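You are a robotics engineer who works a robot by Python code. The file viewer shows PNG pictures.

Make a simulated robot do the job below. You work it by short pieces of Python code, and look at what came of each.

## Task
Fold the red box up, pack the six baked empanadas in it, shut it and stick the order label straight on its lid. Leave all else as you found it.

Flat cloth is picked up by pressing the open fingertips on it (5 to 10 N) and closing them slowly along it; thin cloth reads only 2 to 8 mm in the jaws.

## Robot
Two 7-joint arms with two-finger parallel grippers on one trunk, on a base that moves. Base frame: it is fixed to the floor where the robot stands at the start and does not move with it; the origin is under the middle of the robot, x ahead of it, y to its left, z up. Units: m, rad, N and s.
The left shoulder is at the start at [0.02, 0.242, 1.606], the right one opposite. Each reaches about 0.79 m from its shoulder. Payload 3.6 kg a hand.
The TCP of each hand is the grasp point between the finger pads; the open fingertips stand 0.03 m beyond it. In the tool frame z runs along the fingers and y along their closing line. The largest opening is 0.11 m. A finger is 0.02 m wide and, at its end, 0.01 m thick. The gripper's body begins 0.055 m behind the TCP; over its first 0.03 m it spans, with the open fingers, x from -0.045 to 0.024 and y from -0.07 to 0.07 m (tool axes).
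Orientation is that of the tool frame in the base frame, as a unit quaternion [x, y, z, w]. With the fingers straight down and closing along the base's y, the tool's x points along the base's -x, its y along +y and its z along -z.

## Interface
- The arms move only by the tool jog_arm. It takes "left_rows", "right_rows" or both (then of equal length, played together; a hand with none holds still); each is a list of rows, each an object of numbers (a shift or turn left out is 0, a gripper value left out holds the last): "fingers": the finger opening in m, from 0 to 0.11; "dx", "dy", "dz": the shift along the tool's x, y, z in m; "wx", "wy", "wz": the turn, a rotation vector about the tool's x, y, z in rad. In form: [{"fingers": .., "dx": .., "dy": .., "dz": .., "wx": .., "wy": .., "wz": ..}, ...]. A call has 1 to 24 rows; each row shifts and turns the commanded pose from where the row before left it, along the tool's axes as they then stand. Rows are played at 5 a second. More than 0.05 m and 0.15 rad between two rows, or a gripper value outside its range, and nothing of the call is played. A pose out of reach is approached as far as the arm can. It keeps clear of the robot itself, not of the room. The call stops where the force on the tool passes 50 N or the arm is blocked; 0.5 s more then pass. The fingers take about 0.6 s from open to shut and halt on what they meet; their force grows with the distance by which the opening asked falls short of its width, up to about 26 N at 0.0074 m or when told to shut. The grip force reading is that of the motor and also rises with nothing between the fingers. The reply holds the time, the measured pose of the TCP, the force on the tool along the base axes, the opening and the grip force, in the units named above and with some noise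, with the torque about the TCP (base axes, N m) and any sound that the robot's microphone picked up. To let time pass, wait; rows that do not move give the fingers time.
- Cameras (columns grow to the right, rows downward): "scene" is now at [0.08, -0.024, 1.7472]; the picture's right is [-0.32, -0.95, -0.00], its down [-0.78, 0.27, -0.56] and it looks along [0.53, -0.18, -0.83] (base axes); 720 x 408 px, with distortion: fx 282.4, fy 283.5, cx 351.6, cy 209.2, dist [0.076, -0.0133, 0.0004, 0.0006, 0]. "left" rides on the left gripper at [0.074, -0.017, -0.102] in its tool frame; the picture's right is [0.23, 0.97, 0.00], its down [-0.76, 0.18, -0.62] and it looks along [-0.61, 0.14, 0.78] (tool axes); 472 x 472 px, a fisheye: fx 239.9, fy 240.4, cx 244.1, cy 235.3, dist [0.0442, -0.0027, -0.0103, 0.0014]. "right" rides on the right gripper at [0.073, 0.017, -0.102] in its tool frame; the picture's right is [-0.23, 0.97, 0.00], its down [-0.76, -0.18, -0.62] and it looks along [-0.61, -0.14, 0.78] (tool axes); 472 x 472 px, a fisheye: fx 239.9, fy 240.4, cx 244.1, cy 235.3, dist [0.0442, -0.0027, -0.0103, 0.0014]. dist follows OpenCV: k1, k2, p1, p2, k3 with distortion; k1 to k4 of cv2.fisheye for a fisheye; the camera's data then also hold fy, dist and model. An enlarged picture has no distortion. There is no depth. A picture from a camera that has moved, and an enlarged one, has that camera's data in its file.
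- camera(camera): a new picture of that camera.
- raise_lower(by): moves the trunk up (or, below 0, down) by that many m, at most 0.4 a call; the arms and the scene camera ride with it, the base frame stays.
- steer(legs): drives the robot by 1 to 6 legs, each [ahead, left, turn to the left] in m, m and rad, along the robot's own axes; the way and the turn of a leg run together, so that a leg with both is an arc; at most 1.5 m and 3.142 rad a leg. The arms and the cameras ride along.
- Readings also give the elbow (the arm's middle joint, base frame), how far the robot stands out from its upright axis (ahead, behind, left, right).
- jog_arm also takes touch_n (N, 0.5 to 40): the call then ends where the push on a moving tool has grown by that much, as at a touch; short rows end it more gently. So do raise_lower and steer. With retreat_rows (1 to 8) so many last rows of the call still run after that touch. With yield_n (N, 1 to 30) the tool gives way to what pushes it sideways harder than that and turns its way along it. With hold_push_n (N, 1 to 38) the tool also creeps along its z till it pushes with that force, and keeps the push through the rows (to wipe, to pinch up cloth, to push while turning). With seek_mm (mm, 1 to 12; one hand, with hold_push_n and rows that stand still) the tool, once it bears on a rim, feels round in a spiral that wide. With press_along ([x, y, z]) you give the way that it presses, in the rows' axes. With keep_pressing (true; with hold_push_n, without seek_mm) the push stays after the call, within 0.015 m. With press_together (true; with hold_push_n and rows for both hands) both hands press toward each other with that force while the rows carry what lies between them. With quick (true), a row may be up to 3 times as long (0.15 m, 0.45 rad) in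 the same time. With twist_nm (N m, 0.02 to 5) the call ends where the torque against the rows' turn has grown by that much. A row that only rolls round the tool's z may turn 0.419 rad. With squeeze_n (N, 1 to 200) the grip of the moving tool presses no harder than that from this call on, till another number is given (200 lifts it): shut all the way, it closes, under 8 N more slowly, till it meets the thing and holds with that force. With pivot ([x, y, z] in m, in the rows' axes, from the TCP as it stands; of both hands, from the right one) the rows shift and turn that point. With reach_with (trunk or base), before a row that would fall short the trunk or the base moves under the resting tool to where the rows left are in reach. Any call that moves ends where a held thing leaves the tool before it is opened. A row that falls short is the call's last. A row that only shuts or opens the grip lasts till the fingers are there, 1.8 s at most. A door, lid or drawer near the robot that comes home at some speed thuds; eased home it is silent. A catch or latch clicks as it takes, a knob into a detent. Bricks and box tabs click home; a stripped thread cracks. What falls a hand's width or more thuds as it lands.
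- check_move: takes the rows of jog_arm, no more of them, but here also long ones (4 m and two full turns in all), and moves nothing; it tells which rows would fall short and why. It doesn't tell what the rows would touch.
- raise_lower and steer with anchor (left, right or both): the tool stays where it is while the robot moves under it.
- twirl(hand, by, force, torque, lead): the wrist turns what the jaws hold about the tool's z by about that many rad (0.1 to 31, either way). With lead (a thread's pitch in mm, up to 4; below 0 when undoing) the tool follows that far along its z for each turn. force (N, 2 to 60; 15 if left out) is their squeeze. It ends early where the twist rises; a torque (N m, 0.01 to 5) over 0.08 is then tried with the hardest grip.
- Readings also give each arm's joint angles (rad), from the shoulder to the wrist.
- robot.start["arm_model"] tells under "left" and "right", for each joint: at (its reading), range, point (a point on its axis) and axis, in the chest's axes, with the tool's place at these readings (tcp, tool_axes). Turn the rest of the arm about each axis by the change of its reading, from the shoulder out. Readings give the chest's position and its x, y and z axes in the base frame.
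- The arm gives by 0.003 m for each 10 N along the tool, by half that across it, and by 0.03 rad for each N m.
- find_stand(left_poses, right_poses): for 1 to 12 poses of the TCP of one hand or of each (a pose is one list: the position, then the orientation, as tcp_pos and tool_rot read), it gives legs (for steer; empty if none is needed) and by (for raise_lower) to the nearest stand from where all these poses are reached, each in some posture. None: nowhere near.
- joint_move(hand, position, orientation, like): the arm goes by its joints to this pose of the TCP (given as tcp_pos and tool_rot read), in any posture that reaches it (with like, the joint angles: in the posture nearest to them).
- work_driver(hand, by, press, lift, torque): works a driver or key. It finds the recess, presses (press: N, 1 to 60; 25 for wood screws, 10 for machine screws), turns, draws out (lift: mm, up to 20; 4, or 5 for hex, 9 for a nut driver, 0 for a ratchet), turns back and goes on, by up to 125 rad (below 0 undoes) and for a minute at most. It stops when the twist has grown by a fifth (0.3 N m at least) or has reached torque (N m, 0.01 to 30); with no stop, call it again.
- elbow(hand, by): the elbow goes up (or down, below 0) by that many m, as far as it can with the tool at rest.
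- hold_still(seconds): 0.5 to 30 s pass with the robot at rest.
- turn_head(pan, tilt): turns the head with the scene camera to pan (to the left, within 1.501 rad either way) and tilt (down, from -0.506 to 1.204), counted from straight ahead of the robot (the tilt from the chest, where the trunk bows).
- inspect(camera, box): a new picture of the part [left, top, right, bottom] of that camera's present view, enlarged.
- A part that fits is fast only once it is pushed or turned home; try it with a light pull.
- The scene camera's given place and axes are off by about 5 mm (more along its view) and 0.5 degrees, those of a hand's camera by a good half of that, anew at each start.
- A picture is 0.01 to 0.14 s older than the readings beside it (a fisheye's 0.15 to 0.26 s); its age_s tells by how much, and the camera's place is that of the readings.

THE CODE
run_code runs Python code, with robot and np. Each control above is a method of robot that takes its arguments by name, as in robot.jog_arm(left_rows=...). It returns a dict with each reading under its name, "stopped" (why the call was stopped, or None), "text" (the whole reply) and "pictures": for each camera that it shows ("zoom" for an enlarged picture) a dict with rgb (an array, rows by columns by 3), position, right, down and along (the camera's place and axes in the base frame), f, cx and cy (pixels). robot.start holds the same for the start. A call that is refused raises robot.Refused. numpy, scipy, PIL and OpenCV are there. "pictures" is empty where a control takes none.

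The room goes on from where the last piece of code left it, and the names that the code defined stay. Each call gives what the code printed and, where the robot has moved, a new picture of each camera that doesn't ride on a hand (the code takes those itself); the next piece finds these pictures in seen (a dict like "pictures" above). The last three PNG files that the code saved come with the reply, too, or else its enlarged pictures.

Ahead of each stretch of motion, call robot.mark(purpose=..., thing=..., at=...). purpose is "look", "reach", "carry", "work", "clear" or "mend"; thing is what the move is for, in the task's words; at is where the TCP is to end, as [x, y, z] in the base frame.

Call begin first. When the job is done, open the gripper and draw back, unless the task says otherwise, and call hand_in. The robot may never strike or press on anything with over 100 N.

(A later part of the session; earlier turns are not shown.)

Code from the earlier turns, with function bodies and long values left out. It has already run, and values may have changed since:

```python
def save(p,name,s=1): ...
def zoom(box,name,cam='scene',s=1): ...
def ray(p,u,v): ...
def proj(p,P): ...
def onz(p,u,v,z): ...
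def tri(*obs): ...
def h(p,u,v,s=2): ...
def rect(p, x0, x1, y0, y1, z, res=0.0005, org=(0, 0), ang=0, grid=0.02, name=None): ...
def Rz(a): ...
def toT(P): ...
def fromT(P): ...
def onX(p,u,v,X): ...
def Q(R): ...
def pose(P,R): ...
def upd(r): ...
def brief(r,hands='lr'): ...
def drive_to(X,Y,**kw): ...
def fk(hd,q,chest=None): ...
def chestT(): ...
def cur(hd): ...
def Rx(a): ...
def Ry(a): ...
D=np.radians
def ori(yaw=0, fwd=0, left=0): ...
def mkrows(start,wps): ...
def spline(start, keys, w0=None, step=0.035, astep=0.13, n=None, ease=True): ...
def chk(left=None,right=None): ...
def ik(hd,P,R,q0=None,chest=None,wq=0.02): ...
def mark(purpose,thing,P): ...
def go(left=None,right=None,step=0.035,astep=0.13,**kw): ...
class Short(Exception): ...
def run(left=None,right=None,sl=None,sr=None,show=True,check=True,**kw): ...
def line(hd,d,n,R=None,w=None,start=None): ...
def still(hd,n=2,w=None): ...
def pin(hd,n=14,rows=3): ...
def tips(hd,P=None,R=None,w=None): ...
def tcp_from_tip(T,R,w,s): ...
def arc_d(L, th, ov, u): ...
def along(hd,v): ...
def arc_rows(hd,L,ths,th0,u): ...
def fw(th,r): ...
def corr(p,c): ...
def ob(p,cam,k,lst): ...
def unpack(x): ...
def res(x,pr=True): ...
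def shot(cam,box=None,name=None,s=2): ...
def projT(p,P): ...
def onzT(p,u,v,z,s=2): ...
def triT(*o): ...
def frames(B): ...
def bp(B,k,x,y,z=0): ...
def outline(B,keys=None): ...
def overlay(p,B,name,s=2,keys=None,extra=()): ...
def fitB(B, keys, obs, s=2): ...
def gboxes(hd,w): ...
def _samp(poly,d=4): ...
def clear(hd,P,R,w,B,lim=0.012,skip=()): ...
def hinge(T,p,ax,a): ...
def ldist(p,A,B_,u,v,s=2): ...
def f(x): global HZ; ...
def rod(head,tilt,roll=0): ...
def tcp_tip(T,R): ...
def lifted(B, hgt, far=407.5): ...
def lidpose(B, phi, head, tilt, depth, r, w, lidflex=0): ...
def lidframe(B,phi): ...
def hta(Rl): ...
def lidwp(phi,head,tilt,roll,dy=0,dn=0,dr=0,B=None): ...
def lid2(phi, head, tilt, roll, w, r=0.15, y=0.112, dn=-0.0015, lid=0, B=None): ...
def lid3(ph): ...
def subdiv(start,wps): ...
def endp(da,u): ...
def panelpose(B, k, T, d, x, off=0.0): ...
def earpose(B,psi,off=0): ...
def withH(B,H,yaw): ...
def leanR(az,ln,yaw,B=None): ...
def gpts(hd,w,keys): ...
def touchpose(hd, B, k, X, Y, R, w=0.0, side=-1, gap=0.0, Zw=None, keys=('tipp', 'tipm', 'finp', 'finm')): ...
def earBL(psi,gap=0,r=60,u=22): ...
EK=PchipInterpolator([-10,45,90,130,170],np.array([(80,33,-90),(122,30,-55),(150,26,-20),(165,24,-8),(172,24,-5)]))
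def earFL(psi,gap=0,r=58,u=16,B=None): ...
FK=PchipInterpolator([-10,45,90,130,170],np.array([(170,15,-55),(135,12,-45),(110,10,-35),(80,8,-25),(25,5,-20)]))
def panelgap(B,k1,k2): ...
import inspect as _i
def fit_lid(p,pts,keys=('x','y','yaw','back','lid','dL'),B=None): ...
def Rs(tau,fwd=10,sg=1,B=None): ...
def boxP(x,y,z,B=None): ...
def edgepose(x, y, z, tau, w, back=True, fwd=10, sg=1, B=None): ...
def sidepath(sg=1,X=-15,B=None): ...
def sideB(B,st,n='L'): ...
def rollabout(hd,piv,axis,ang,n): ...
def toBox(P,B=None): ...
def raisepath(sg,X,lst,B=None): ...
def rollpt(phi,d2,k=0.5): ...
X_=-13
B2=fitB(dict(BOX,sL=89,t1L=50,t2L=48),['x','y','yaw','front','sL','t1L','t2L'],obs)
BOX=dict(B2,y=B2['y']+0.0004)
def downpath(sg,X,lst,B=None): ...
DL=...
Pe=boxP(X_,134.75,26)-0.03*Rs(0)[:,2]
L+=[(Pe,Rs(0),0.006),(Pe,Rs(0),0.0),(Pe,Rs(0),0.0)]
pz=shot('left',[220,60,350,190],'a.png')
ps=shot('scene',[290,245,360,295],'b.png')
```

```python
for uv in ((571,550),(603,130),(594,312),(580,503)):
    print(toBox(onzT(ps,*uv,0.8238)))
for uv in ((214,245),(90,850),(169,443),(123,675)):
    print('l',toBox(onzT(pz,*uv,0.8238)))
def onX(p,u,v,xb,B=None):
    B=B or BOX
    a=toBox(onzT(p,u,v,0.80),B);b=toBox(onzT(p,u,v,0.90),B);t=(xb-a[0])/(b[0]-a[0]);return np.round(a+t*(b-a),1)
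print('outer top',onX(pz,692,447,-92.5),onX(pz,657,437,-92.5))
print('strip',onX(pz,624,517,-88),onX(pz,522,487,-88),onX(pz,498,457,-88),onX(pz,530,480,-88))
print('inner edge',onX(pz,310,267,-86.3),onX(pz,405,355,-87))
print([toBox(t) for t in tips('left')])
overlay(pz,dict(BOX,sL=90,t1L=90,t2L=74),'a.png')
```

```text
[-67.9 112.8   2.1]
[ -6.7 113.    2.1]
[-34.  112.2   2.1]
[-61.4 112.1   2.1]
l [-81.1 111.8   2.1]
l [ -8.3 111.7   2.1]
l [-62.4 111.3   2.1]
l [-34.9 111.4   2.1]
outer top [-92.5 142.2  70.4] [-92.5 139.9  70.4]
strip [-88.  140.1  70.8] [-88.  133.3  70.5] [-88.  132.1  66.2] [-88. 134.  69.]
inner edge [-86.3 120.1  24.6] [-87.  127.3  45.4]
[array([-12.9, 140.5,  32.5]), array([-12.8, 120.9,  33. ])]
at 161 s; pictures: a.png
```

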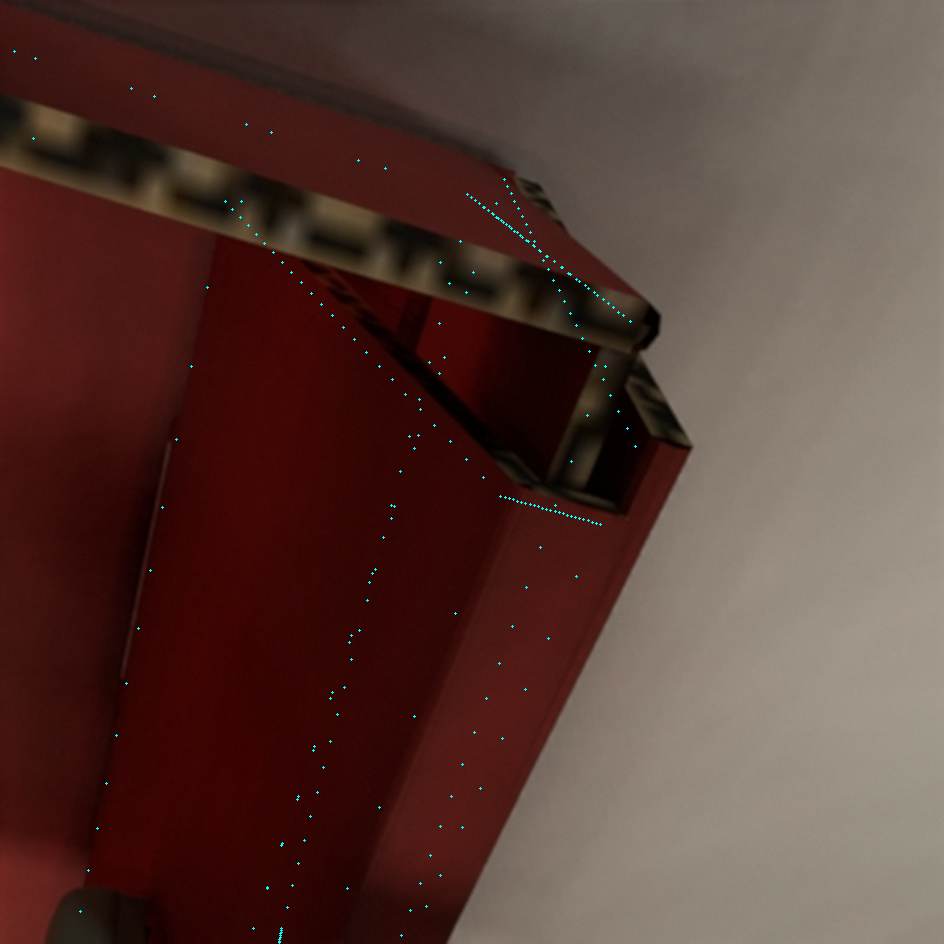

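```python
def outerpose(x,yo,z,tau,wact,wcmd,sg=1,fwd=10,B=None):
    R=Rs(tau,fwd,sg,B);T=boxP(x,sg*yo,z,B)
    return T-R@np.array([0,sg*wact/2,0.03]),R,wcmd
cmd0=(Pe+np.array([0,0,0.008]),Rs(0))
L=[outerpose(X_,141.5,33,0,0.024,0.024),outerpose(X_,141.5,27,0,0.027,0.027),outerpose(X_,141.5,19,0,0.030,0.030),outerpose(X_,141.3,12,0,0.031,0.031),outerpose(X_,141,9,0,0.031,0.031)]
for wa,wc,tau in ((0.028,0.027,0),(0.025,0.021,1.5),(0.021,0.016,3),(0.017,0.011,3.5),(0.014,0.006,2.5),(0.011,0.002,1),(0.0095,0.0,0),(0.0095,0.0,0),(0.0095,0.0,0)):
    L.append(outerpose(X_,140.2,9,tau,wa,wc))
mark('work','red box: left inner wall',L[-1][0])
r=run(left=L,sl=cmd0)
cmdL=L[-1][:2]
pl=shot('left',None,'c.png')
ps=shot('scene',[290,245,360,295],'b.png')
```

```text
t=163.9 stopped=None
left P=[-0.0766  0.1113  0.8592] z=[ 0.174 -0.003 -0.985] y=[ 0.015  1.    -0.001] F=[ 0.4 -0.4  2.6] T=[-0.03  0.31 -0.02] w=0.0089 g=23.8
right P=[-0.0459 -0.1605  0.8549] z=[ 0.333 -0.004 -0.943] y=[-0.003  1.    -0.005] F=[-2.   0.4 24.9] T=[ 0.25 -0.31 -0.12] w=0.0026 g=26.3
left joints allow a turn about the tool's z of: [4.887, -1.745]
at 164 s; pictures: scene, c.png, b.png
```

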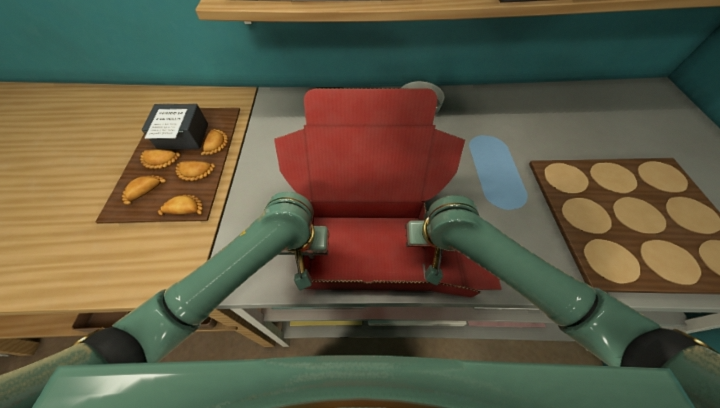

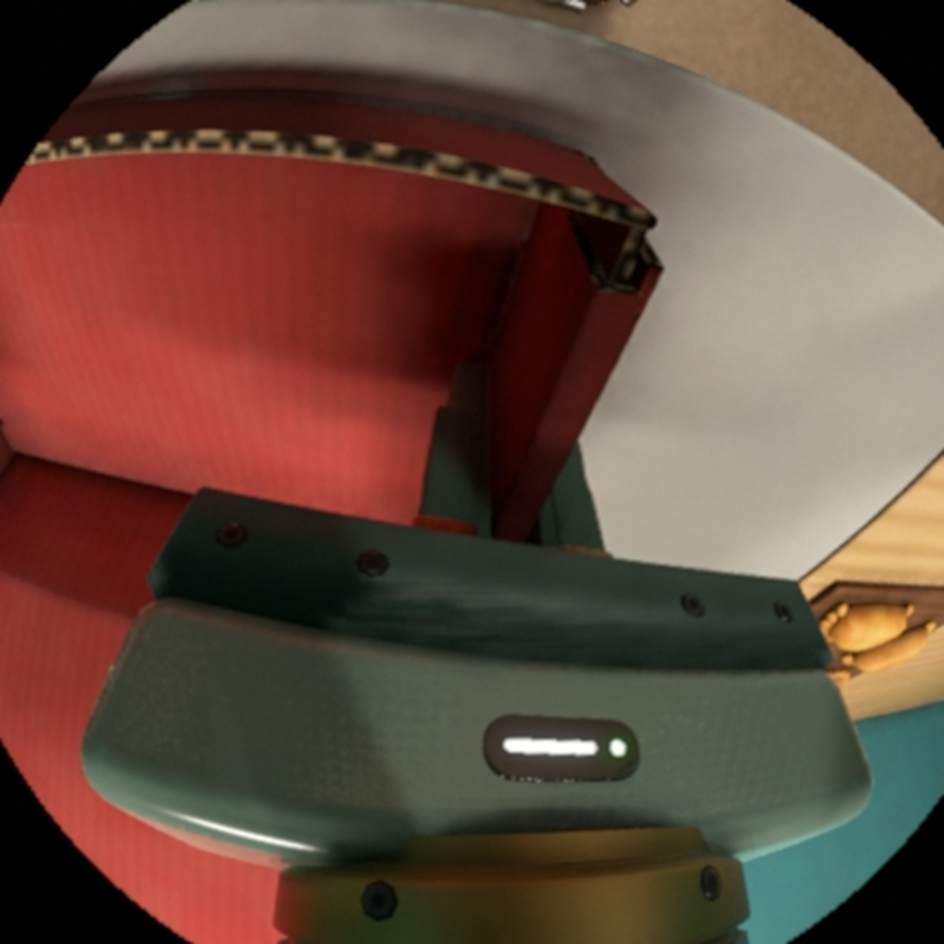

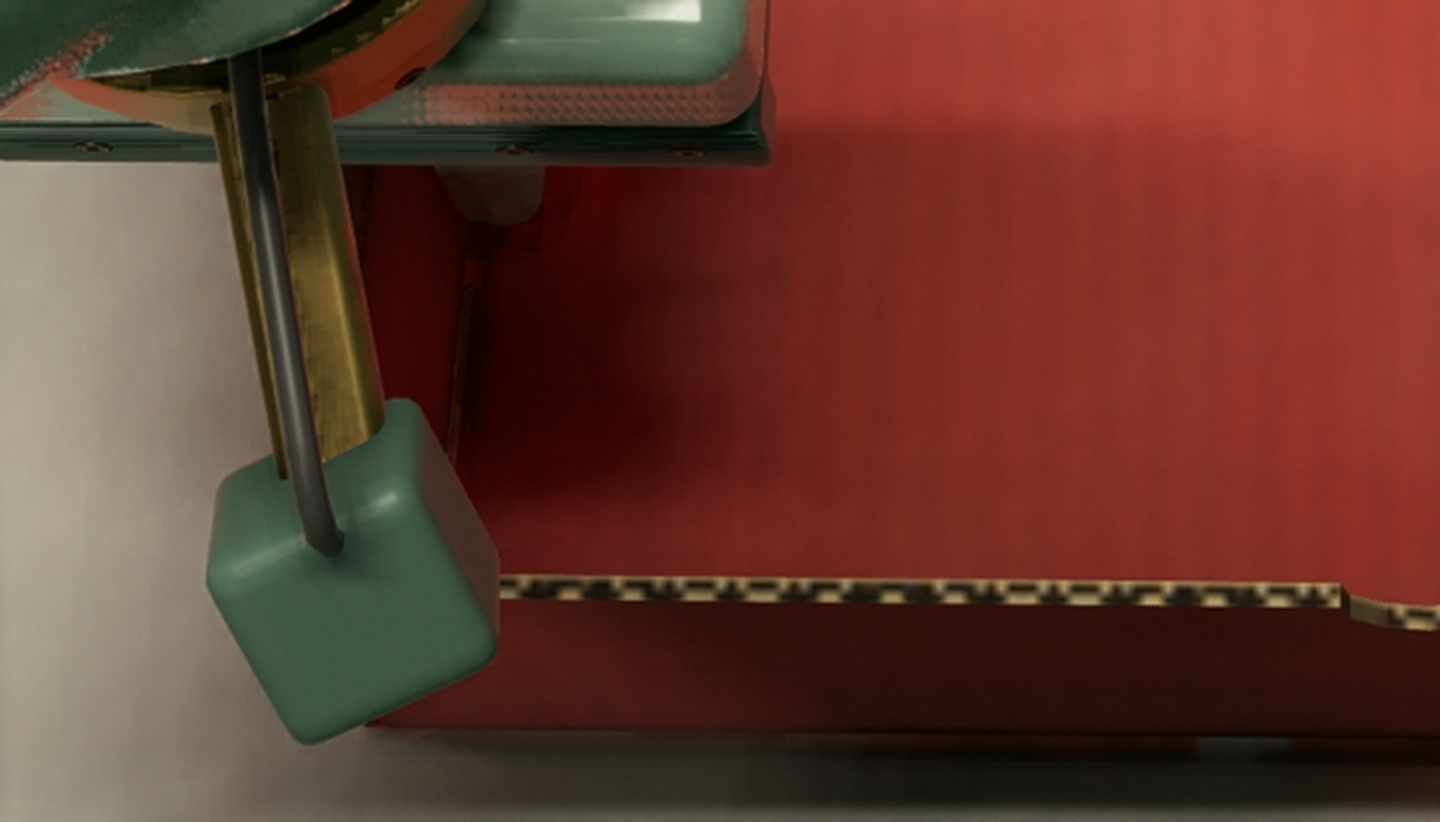

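```python
print(r['text'])
pz=shot('left',[225,75,345,195],'a.png')
```

```text
t: 163.9
left_tcp_pos: [0.5234, -0.2313, 0.8592]
left_tool_rot: [0.088, 0.992, -0.008, 0.087]
left_ft_force: [0.3, -0.5, 2.6]
left_mean force: [0.12, 0.53, 2.47]
left_ft_torque: [0.02, 0.31, -0.02]
left_width: 0.0089
left_gripper_force: 23.8
left_joint angles: [0.356, 0.328, -0.812, 1.859, 1.019, -2.087, 1.557]
left_elbow: [0.3393, 0.0148, 1.007]
right_tcp_pos: [0.5097, -0.5045, 0.8549]
right_tool_rot: [0.078, 0.983, -0.016, 0.168]
right_ft_force: [-1.9, 0.7, 24.9]
right_mean force: [-1.75, -0.9, 25.17]
right_ft_torque: [0.2, -0.35, -0.12]
right_width: 0.0026
right_gripper_force: 26.3
right_joint angles: [0.374, 0.508, -0.841, 1.874, 0.852, -1.765, 1.419]
right_elbow: [0.2214, -0.6708, 1.0248]
left joints allow a turn about the tool's z of: [4.887, -1.745]
trunk travel left (down, up): [-0.405, 0.358]
robot x, y, heading: [0.1371, -0.2769, -0.164]
stands out: [0.429, 0.302, 0.393, 0.448]
chest position: [0.1602, -0.2801, 1.2904]
chest axes: [[0.9837, -0.1661, -0.0683], [0.1665, 0.986, -0.0004], [0.0674, -0.011, 0.9977]]
head pan, tilt: [0.0, 1.0]
at 164 s; pictures: a.png
```

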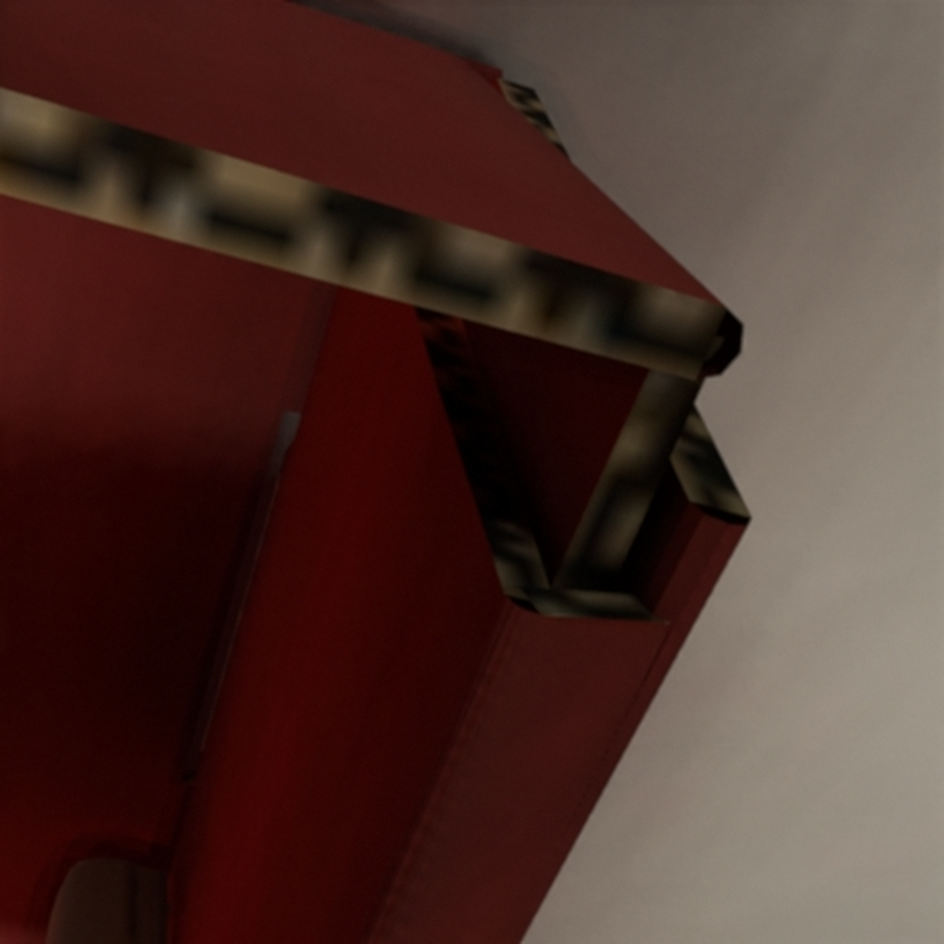

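```python
P0=cur('left')[0]
mark('work','red box: left tabs into their slots',P0+np.array([0,0,-0.004]))
r=upd(robot.jog_arm(left_rows=[{'dy':0.001,'fingers':0.0},{'dy':0.001}]+[{'dx':0.0}]*5,squeeze_n=15,hold_push_n=32,press_along=along('left',[0,0,-1])))
brief(r)
pz=shot('left',[225,75,345,195],'a.png')
```

```text
t=165.5 stopped=None
left P=[-0.0753  0.1105  0.8548] z=[ 0.178 -0.007 -0.984] y=[ 0.015  1.    -0.004] F=[-4.4  0.1 32.9] T=[-0.12  0.19  0.04] w=0.0092 g=14.7
right P=[-0.0459 -0.1605  0.8549] z=[ 0.332 -0.002 -0.943] y=[-0.002  1.    -0.003] F=[ 2.5  1.2 23.5] T=[ 0.25  0.03 -0.12] w=0.0026 g=25.5
left joints allow a turn about the tool's z of: [4.887, -1.745]
heard: click, click
at 166 s; pictures: scene, a.png
```

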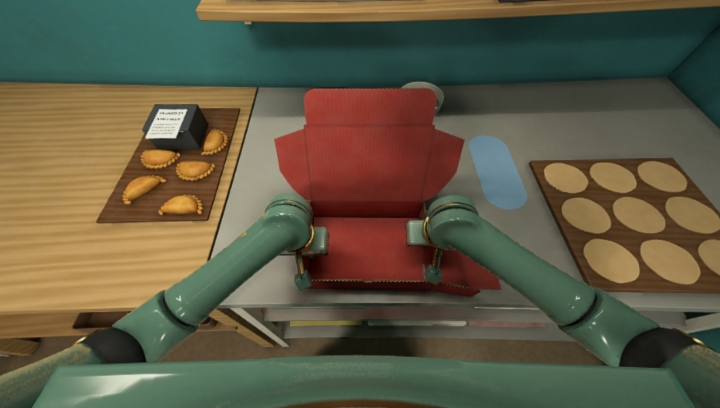

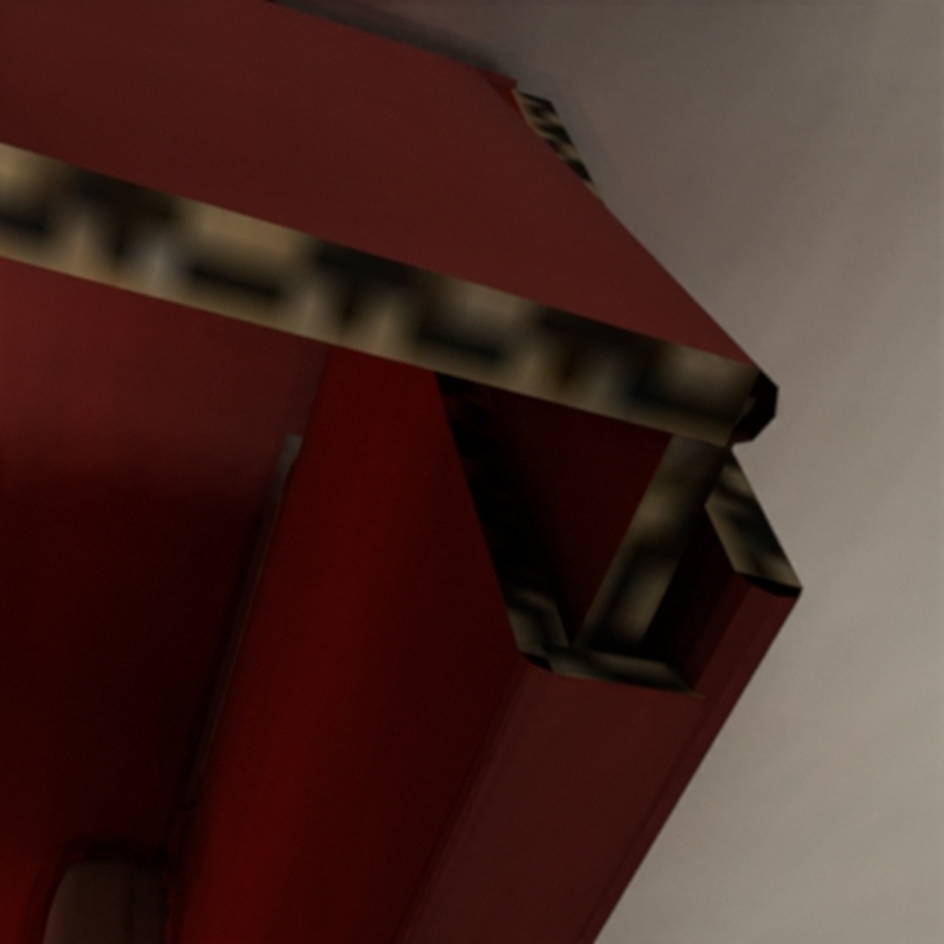

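```python
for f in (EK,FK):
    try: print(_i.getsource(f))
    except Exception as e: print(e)
for psi in (0,30,50,70,90,110,130,150,165): print(psi,np.round(EK(psi),1),np.round(FK(psi),1))
p=shot('scene',[215,60,495,305],'a.png')
```

```text
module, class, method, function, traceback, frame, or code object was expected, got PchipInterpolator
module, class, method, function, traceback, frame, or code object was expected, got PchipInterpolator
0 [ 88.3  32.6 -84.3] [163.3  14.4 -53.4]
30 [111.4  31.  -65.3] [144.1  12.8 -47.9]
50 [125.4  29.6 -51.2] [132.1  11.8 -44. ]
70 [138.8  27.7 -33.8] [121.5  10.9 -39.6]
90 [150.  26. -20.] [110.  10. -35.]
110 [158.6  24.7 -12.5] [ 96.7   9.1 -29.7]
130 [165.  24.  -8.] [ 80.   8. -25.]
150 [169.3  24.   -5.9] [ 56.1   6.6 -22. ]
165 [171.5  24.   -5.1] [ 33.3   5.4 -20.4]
at 166 s; pictures: a.png
```

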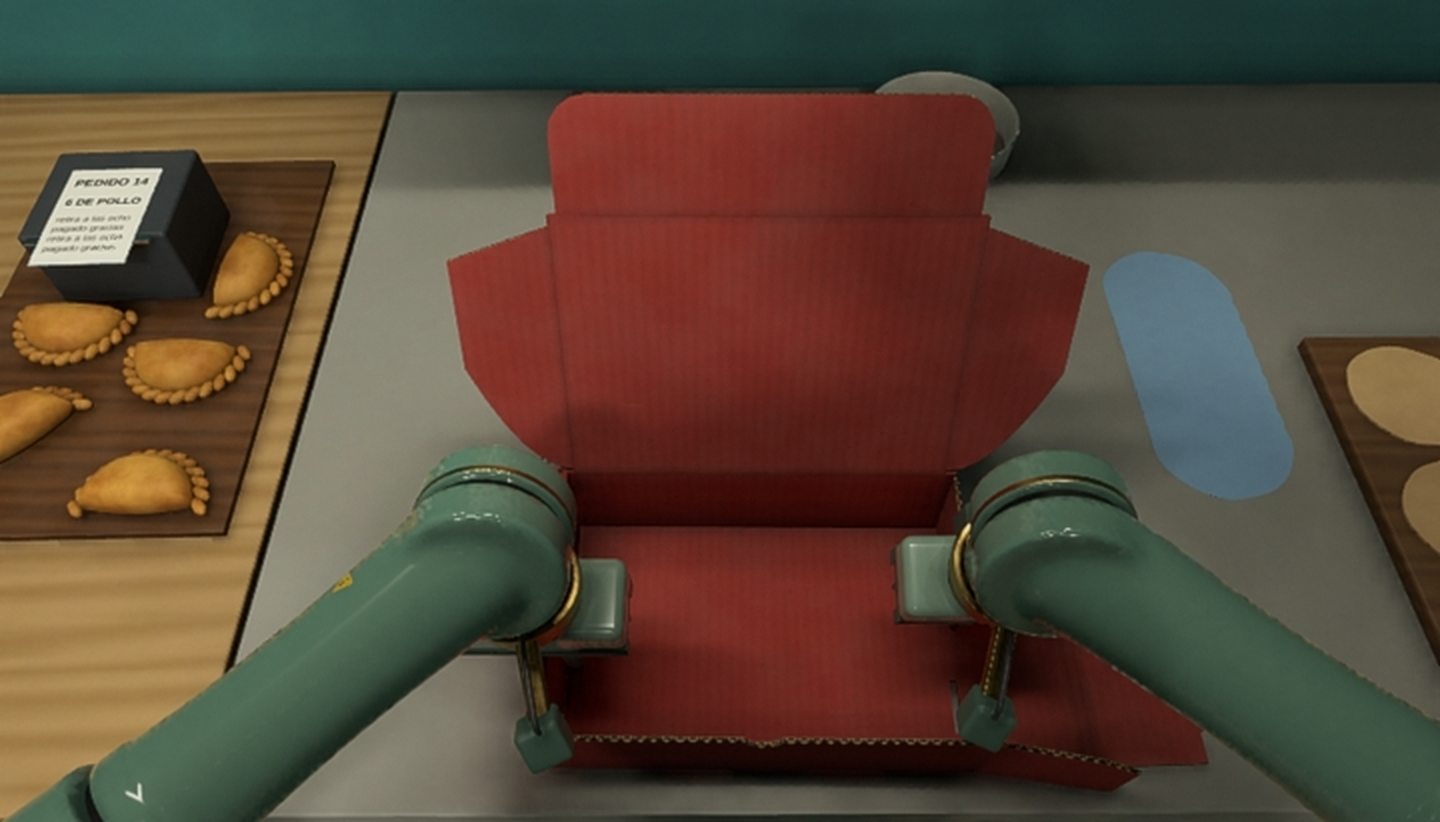

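```python
BOX.update(sL=90,t1L=82,t2L=98,eFL=90,eBL=90,front=85.5,back=87,lid=-20,eBR=90)
Mm=np.diag([1,-1,1.])
def leanRm(az,ln,yaw,B=None):
    y=(B or BOX)['yaw'];return Rz(y)@Mm@leanR(az,ln,yaw,dict(yaw=0))@Mm
def earFR(psi,gap=0,r=58,u=16,B=None): return touchpose('right',dict(B or BOX,eFR=psi),'eFR',-90.6-u,-135-r,leanRm(*FK(psi),B=B),gap=gap)
RB=Rs(0,20)
def earBRopen(psi,w,r=62,u=20,B=None):
    b=dict(B or BOX,eBR=psi);C=bp(b,'eBR',90.6+u,-135-r,-1.5)
    return C-RB@np.array([-0.01,-w/2,0.03]),RB,w
P0,R0=cur('right')
print('corner now',np.round((np.linalg.inv(frames(BOX)['eBR'])@np.r_[P0+R0@np.array([-0.01,-0.0013,0.03]),1])[:3]*1000,1))
EB=[(91,0.010,60,12),(95,0.02,60,18),(103,0.03,60,20),(114,0.038,60,20),(126,0.042,60,20),(138,0.044,60,20),(149,0.044,60,20),(158,0.044,60,20),(165,0.044,60,20),(169,0.044,60,20)]
WB=[]
for psi,w,r_,u in EB:
    q=earBRopen(psi,w,r_,u);WB.append(q);print(psi,q[0],clear('right',q[0],q[1],w,dict(BOX,eBR=psi),0.008))
print('front')
for psi in (-9,10,30,50,70,90,110,130,150,168):
    q=earFR(psi);print(psi,q[0],clear('right',q[0],q[1],0,dict(BOX,eFR=psi,eBR=87),0.008))
```

```text
corner now [  95.9 -191.3   -2.6]
91 [-0.0495 -0.1545  0.8616] [(0.0, 'tipm', 'eBR'), (0.2, 'finm', 'eBR'), (6.5, 'finp', 'eBR'), (6.5, 'tipp', 'eBR'), (6.8, 'tipm', 'base'), (6.8, 'tipm', 'sR'), (6.8, 'tipp', 'base')]
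95 [-0.0489 -0.1453  0.8676] [(0.2, 'tipm', 'eBR'), (0.9, 'finm', 'eBR')]
103 [-0.0476 -0.132   0.8695] [(0.5, 'tipm', 'eBR'), (2.3, 'finm', 'eBR')]
114 [-0.044  -0.1171  0.8693] [(0.7, 'tipm', 'eBR'), (3.7, 'finm', 'eBR')]
126 [-0.0379 -0.1041  0.869 ] [(0.7, 'tipm', 'eBR'), (5.1, 'finm', 'eBR')]
138 [-0.0296 -0.0937  0.8686] [(0.7, 'tipm', 'eBR'), (6.5, 'finm', 'eBR')]
149 [-0.0205 -0.0867  0.8681] [(0.6, 'tipm', 'eBR'), (7.6, 'finm', 'eBR')]
158 [-0.0121 -0.0824  0.8677] [(0.5, 'tipm', 'eBR')]
165 [-0.0052 -0.08    0.8673] [(0.4, 'tipm', 'eBR')]
169 [-0.0011 -0.079   0.8671] [(0.4, 'tipm', 'eBR')]
front
-9 [-0.1872 -0.2134  0.8646] [(0.3, 'finm', 'eFR'), (2.7, 'tipm', 'eFR')]
10 [-0.1666 -0.2205  0.8663] [(0.5, 'finm', 'eFR'), (1.3, 'tipm', 'eFR'), (7.9, 'tipp', 'eFR')]
30 [-0.1422 -0.219   0.8682] [(0.7, 'tipm', 'eFR'), (1.7, 'finm', 'eFR'), (3.2, 'tipp', 'eFR'), (6.6, 'finp', 'eFR')]
50 [-0.1213 -0.2095  0.8699] [(0.2, 'tipp', 'eFR'), (1.3, 'tipm', 'eFR'), (3.0, 'finp', 'eFR'), (4.6, 'finm', 'eFR')]
70 [-0.1072 -0.1972  0.871 ] [(0.1, 'tipp', 'eFR'), (0.6, 'finp', 'eFR'), (5.3, 'tipm', 'eFR')]
90 [-0.0972 -0.1807  0.8717] [(0.8, 'finp', 'eFR'), (2.6, 'tipp', 'eFR')]
110 [-0.0938 -0.1584  0.872 ] [(0.7, 'finp', 'eFR'), (3.2, 'tipp', 'eFR')]
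130 [-0.0972 -0.1379  0.8717] [(0.8, 'finp', 'eFR'), (3.0, 'tipp', 'eFR')]
150 [-0.107  -0.1195  0.8709] [(1.1, 'finp', 'eFR'), (2.2, 'tipp', 'eFR')]
168 [-0.1232 -0.1059  0.8696] [(0.4, 'finp', 'eFR'), (0.6, 'tipp', 'eFR'), (5.7, 'tipm', 'eFR')]
at 166 s; pictures: none, as the robot has not moved
```

```python
mark('work','red box: hold it by the left wall',cur('left')[0])
r=upd(robot.jog_arm(left_rows=[{'fingers':0.0},{'dx':0.0}],squeeze_n=200,hold_push_n=20,keep_pressing=True,press_along=along('left',[0,0,-1])));brief(r)
EB=[(90,0.008,57,7),(92,0.014,57,13),(96,0.022,57,18),(104,0.031,57,20),(115,0.038,57,20),(127,0.042,57,20),(139,0.044,57,20),(150,0.044,57,20),(159,0.044,57,20),(166,0.044,57,20),(170,0.044,57,20)]
WB=[earBRopen(*e) for e in EB]
P0,R0=cur('right')
mark('work','red box: right back ear',WB[-1][0])
r=run(right=WB+[WB[-1]],sr=(P0+np.array([0,0,-0.0073]),R0))
print(WB[-1][0])
p=shot('scene',[215,60,495,305],'a.png')
pr=shot('right',None,'b.png')
```

```text
t=166.1 stopped=None
left P=[-0.0753  0.1105  0.8548] z=[ 0.176 -0.009 -0.984] y=[ 0.015  1.    -0.006] F=[-1.6 -2.5 20.4] T=[-0.1   0.74  0.07] w=0.0091 g=26.5
right P=[-0.0459 -0.1605  0.8549] z=[ 0.332 -0.002 -0.943] y=[-0.002  1.    -0.003] F=[ 0.3 -0.2 24.4] T=[ 0.25 -0.3  -0.06] w=0.0026 g=26.2
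left joints allow a turn about the tool's z of: [4.887, -1.745]
t=169.3 stopped=None
left P=[-0.0751  0.1107  0.8548] z=[ 0.176 -0.009 -0.984] y=[ 0.015  1.    -0.006] F=[-2.7 -2.  18.1] T=[-0.23 -0.44  0.09] w=0.0090 g=26.3
right P=[ 0.0014 -0.0803  0.8609] z=[ 0.33  -0.016 -0.944] y=[ 0.012  1.    -0.013] F=[-0.5 -0.3 -0.8] T=[0. 0. 0.] w=0.0442 g=0.2
right joints allow a turn about the tool's z of: [1.745, -5.236]
[ 0.0004 -0.0817  0.867 ]
at 169 s; pictures: scene, a.png, b.png
```

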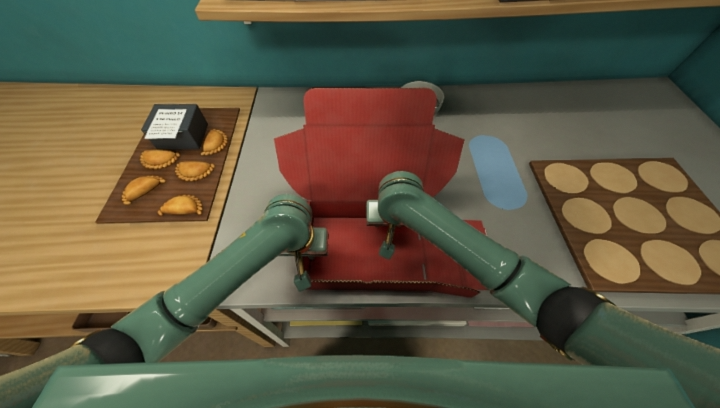

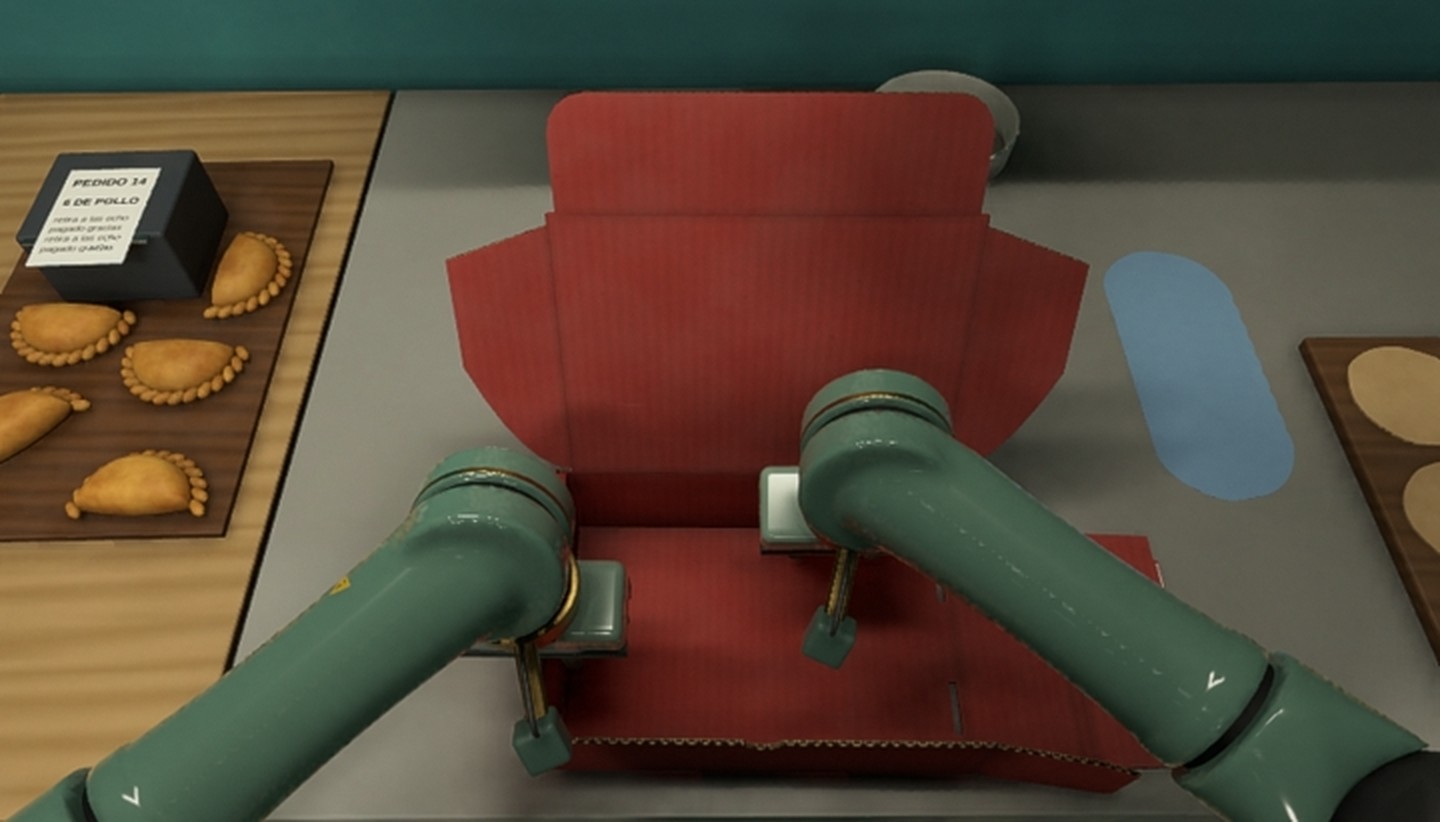

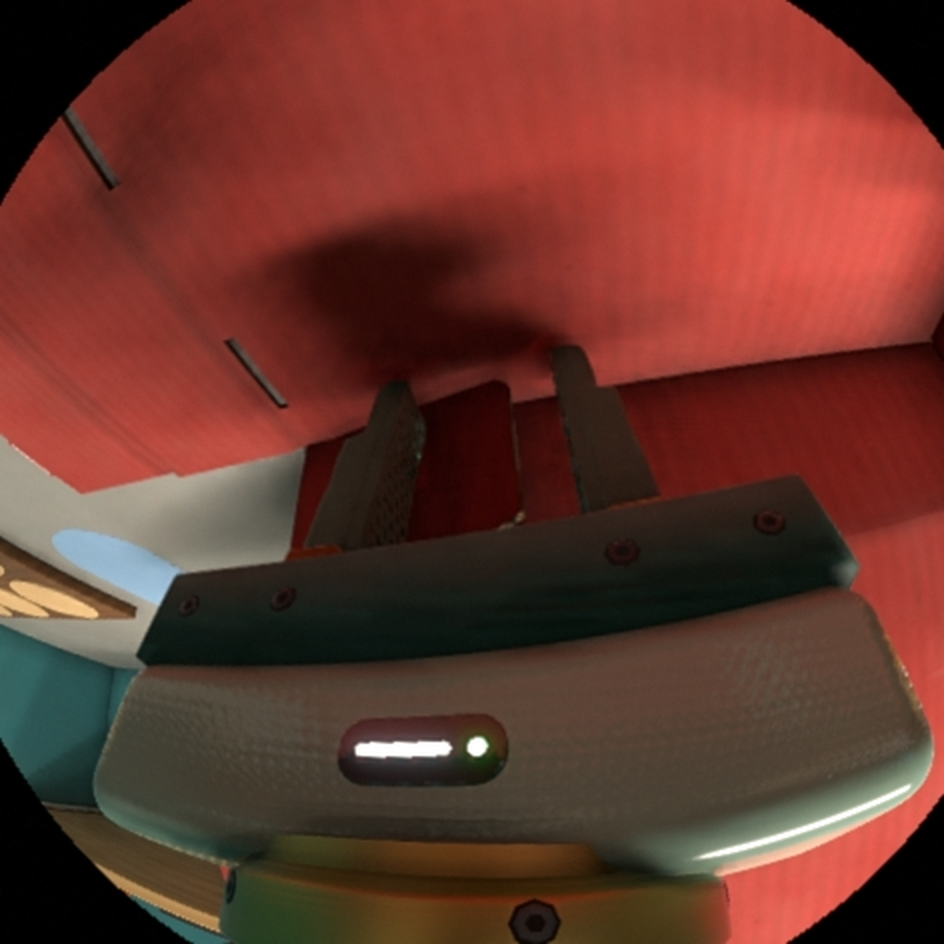

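```python
obs=[(p,'dL',312.5,190,0,446,262),(p,'dR',312.5,-190,0,1089,266),(p,'t2R',85.4,-288.6,1.5,1146,537),(p,'front',-163.3,-135,0,989,746),(p,'front',-163.3,100,0,592,741),
(p,'eFR',-145.7,-221.5,0,1139,775),(p,'eFR',-98,-221.5,0,1115,792),(p,'base',-65,-131.3,1.5,958,734),(p,'base',-31,-131.3,1.5,953,683),
(pr,'base',-31,-131.3,1.5,114,187),(pr,'base',31,-131.3,1.5,231,341),(pr,'base',65,-131.3,1.5,284,406),(pr,'eBR',97,-220,-1.5,503,381),(pr,'t2R',85.4,-288.6,1.5,81,492)]
obs.pop(4)
B2=fitB(dict(BOX,eBR=168),['x','y','yaw','front','back','eFR','eBR'],obs)
overlay(p,B2,'a.png')
```

```text
{'x': -0.0576, 'y': -0.0232, 'yaw': -0.0177, 'front': 84.5044, 'back': 89.0417, 'eFR': -8.8532, 'eBR': 167.3785} res [ 0.6  0.3  0.1 -0.   0.2 -0.5  4.3 -0.9 -0.1  0.4 -2.8 -0.4  0.1 -1.6 -0.5 -0.5  0.2 -2.7  0.4  0.3  0.2  0.2 -0.5  0.3 -0.5  1.3]
at 169 s; pictures: a.png
```

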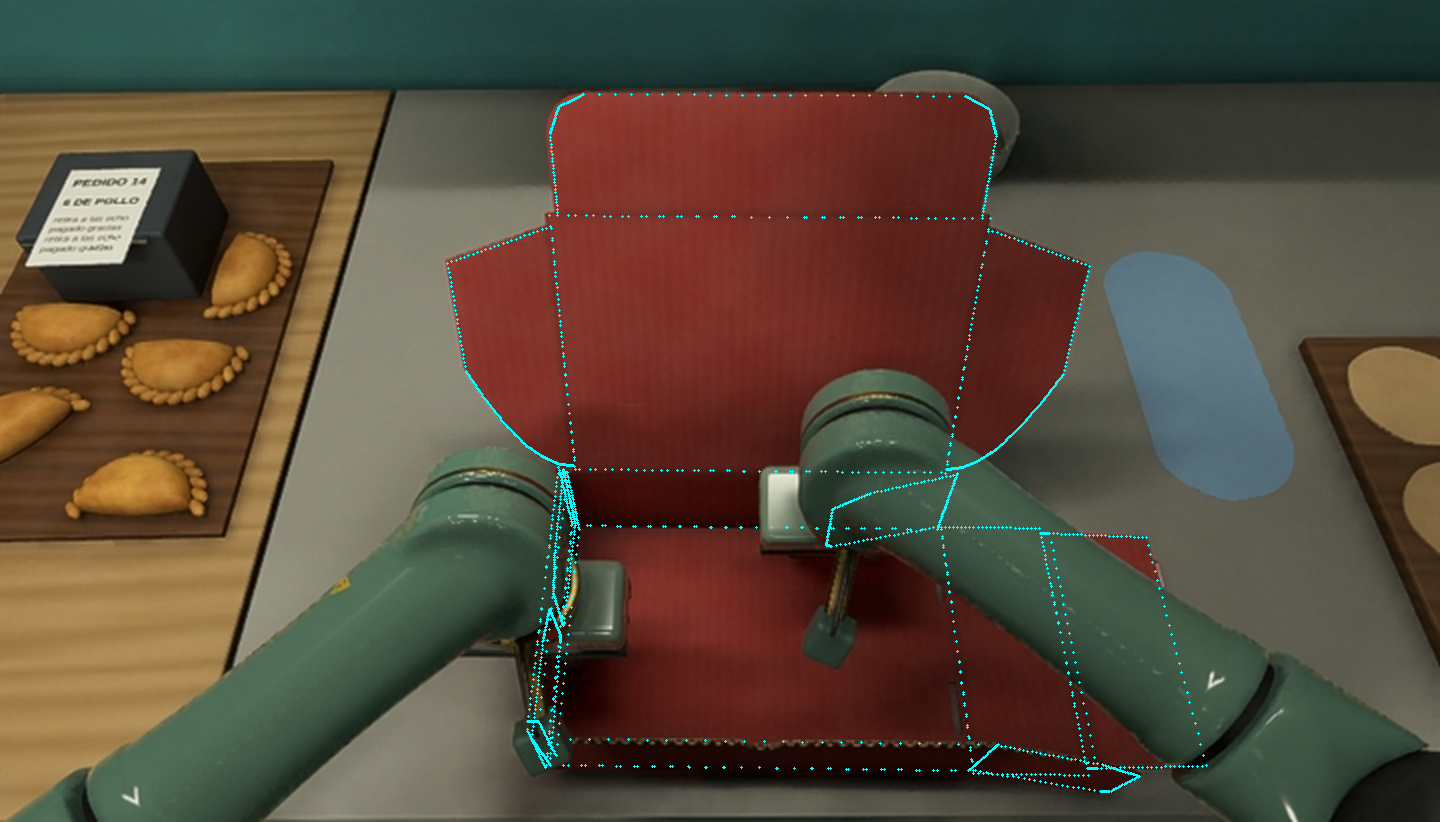

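```python
BOX=dict(B2,eBR=87)
P0,R0=cur('right')
k1=earBRopen(152,0.04,57,40)
k2=(boxP(35,-85,88)-0.03*RB[:,2],RB,0.03)
a=earFR(-9,gap=0.014)
k3=(np.array([-0.14,-0.185,0.945]),leanRm(168,16,-35),0.0)
k4=(a[0]+np.array([-0.004,0,0.055]),a[1],0.0)
k5=earFR(-9,gap=0.006)+(0.0,)
WA=spline(cur('right'),[k1,k2,k3,k4,k5],0.044,0.035)
for q in WA: print(q[0],clear('right',q[0],q[1],q[2],BOX,0.008))
WF=[earFR(psi)+(0.0,) for psi in (-4,8,22,36,50,64,78,92,106,120,133,145,156,164,169)]
chk(right=WA+WF[:24-len(WA)]);
chk(right=[k2,k4,k5]+WF[1::2]);
```

```text
[-0.0098 -0.0859  0.877 ] []
[-0.0228 -0.0962  0.9097] []
[-0.0334 -0.1078  0.9375] []
[-0.0499 -0.1223  0.9406] []
[-0.071  -0.1395  0.9427] []
[-0.0947 -0.1572  0.9441] []
[-0.1193 -0.1735  0.9448] []
[-0.1429 -0.1864  0.9449] []
[-0.1723 -0.1978  0.9395] []
[-0.1984 -0.2068  0.9276] []
[-0.2045 -0.21    0.9105] []
[-0.1995 -0.2107  0.8819] []
[-0.1929 -0.2109  0.8635] [(6.4, 'finm', 'eFR')]
every row is in reach
every row is in reach
at 169 s; pictures: scene
```

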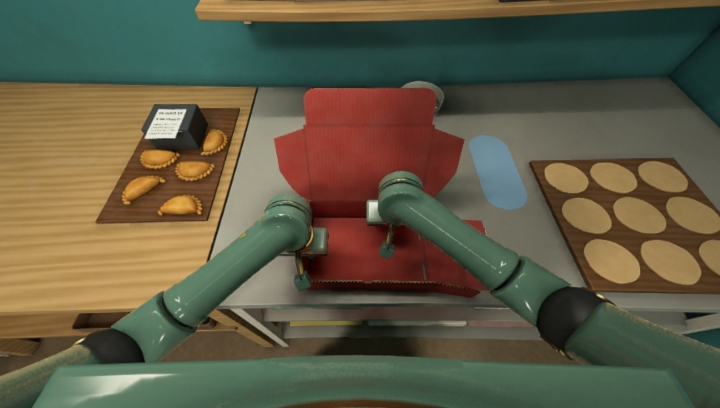

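```python
mark('reach','red box: right front ear',k5[0])
r=run(right=WA,show=False)
print(cur('right')[0],k5[0])
mark('work','red box: right front ear',WF[-1][0])
r=run(right=WF+[WF[-1]])
print(WF[-1][0])
p=shot('scene',[215,60,495,305],'a.png')
pr=shot('right',None,'b.png')
```

```text
[-0.193  -0.2117  0.8625] [-0.1929 -0.2109  0.8635]
t=175.6 stopped=None
left P=[-0.075   0.1107  0.8548] z=[ 0.178 -0.007 -0.984] y=[ 0.015  1.    -0.004] F=[-2.9 -0.5 20.8] T=[-0.15  0.42  0.04] w=0.0090 g=26.1
right P=[-0.1226 -0.1056  0.8703] z=[-0.076  0.041 -0.996] y=[-0.319  0.946  0.063] F=[-0.   0.1  0. ] T=[-0.04 -0.02  0.  ] w=0.0002 g=17.9
right joints allow a turn about the tool's z of: [1.745, -4.538]
[-0.1231 -0.1042  0.87  ]
at 176 s; pictures: scene, a.png, b.png
```

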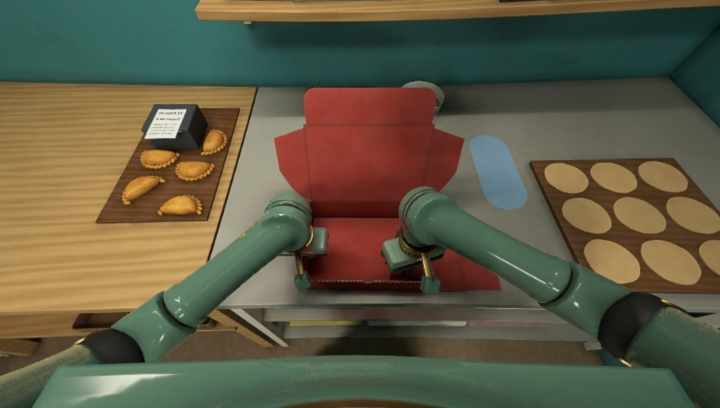

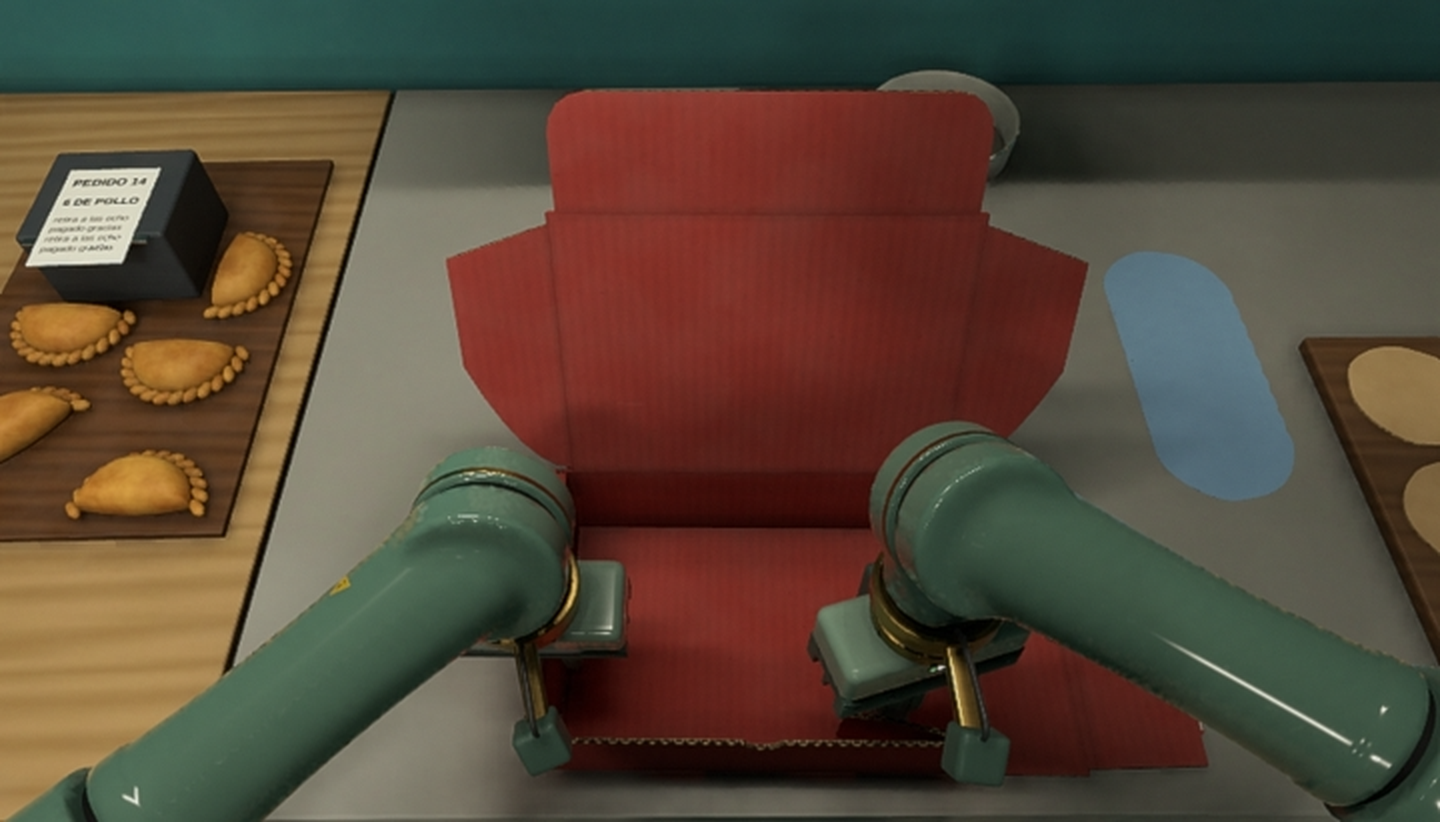

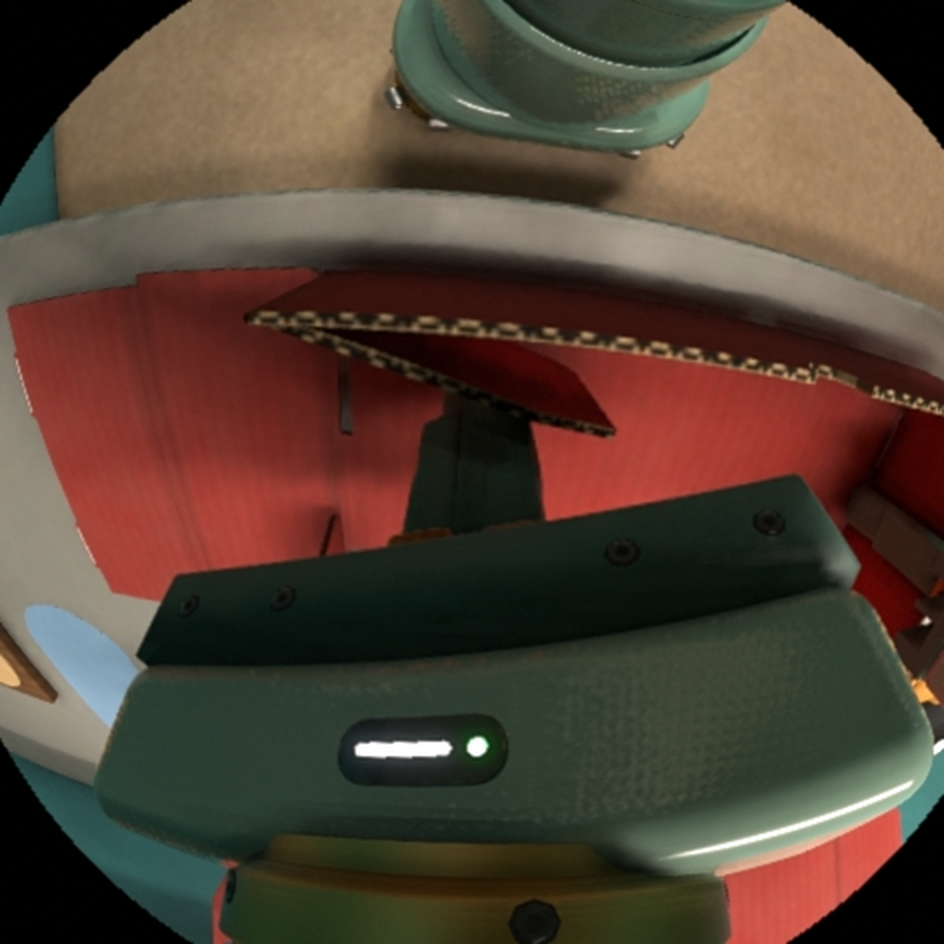

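```python
obs=[(pr,'eFR',-145.7,-221.5,0,613,431),(pr,'front',-163.3,-135,0,250,318),(pr,'sR',-92.5,-211.3,1.5,136,275),(pr,'t2R',-85.4,-288.6,1.5,9,308),(pr,'base',-31,-131.3,1.5,347,433),(pr,'t2R',85.4,-288.6,1.5,113,592),
(p,'dL',312.5,190,0,446,260),(p,'dR',312.5,-190,0,1088,264),(p,'t2R',-85.4,-288.6,1.5,1207,767),(p,'sR',-92.5,-211.3,1.5,1091,775)]
B2=fitB(dict(BOX,eFR=165),['x','y','yaw','front','back','eFR'],obs)
X_=-13
hovR=edgepose(X_,312,26,50,0,sg=-1,B=B2)
print(hovR[0])
```

```text
{'x': -0.0623, 'y': -0.0225, 'yaw': -0.0178, 'front': 84.0568, 'back': 86.8464, 'eFR': 162.8031} res [ 1.8  1.  -2.3  0.   0.6  1.2 -0.1  0.6  0.6  1.5  0.3  0.6  1.   0.7 -1.   0.4  0.6  2.6 -0.9  3.3]
[-0.0866 -0.3632  0.859 ]
at 176 s; pictures: none, as the robot has not moved
```

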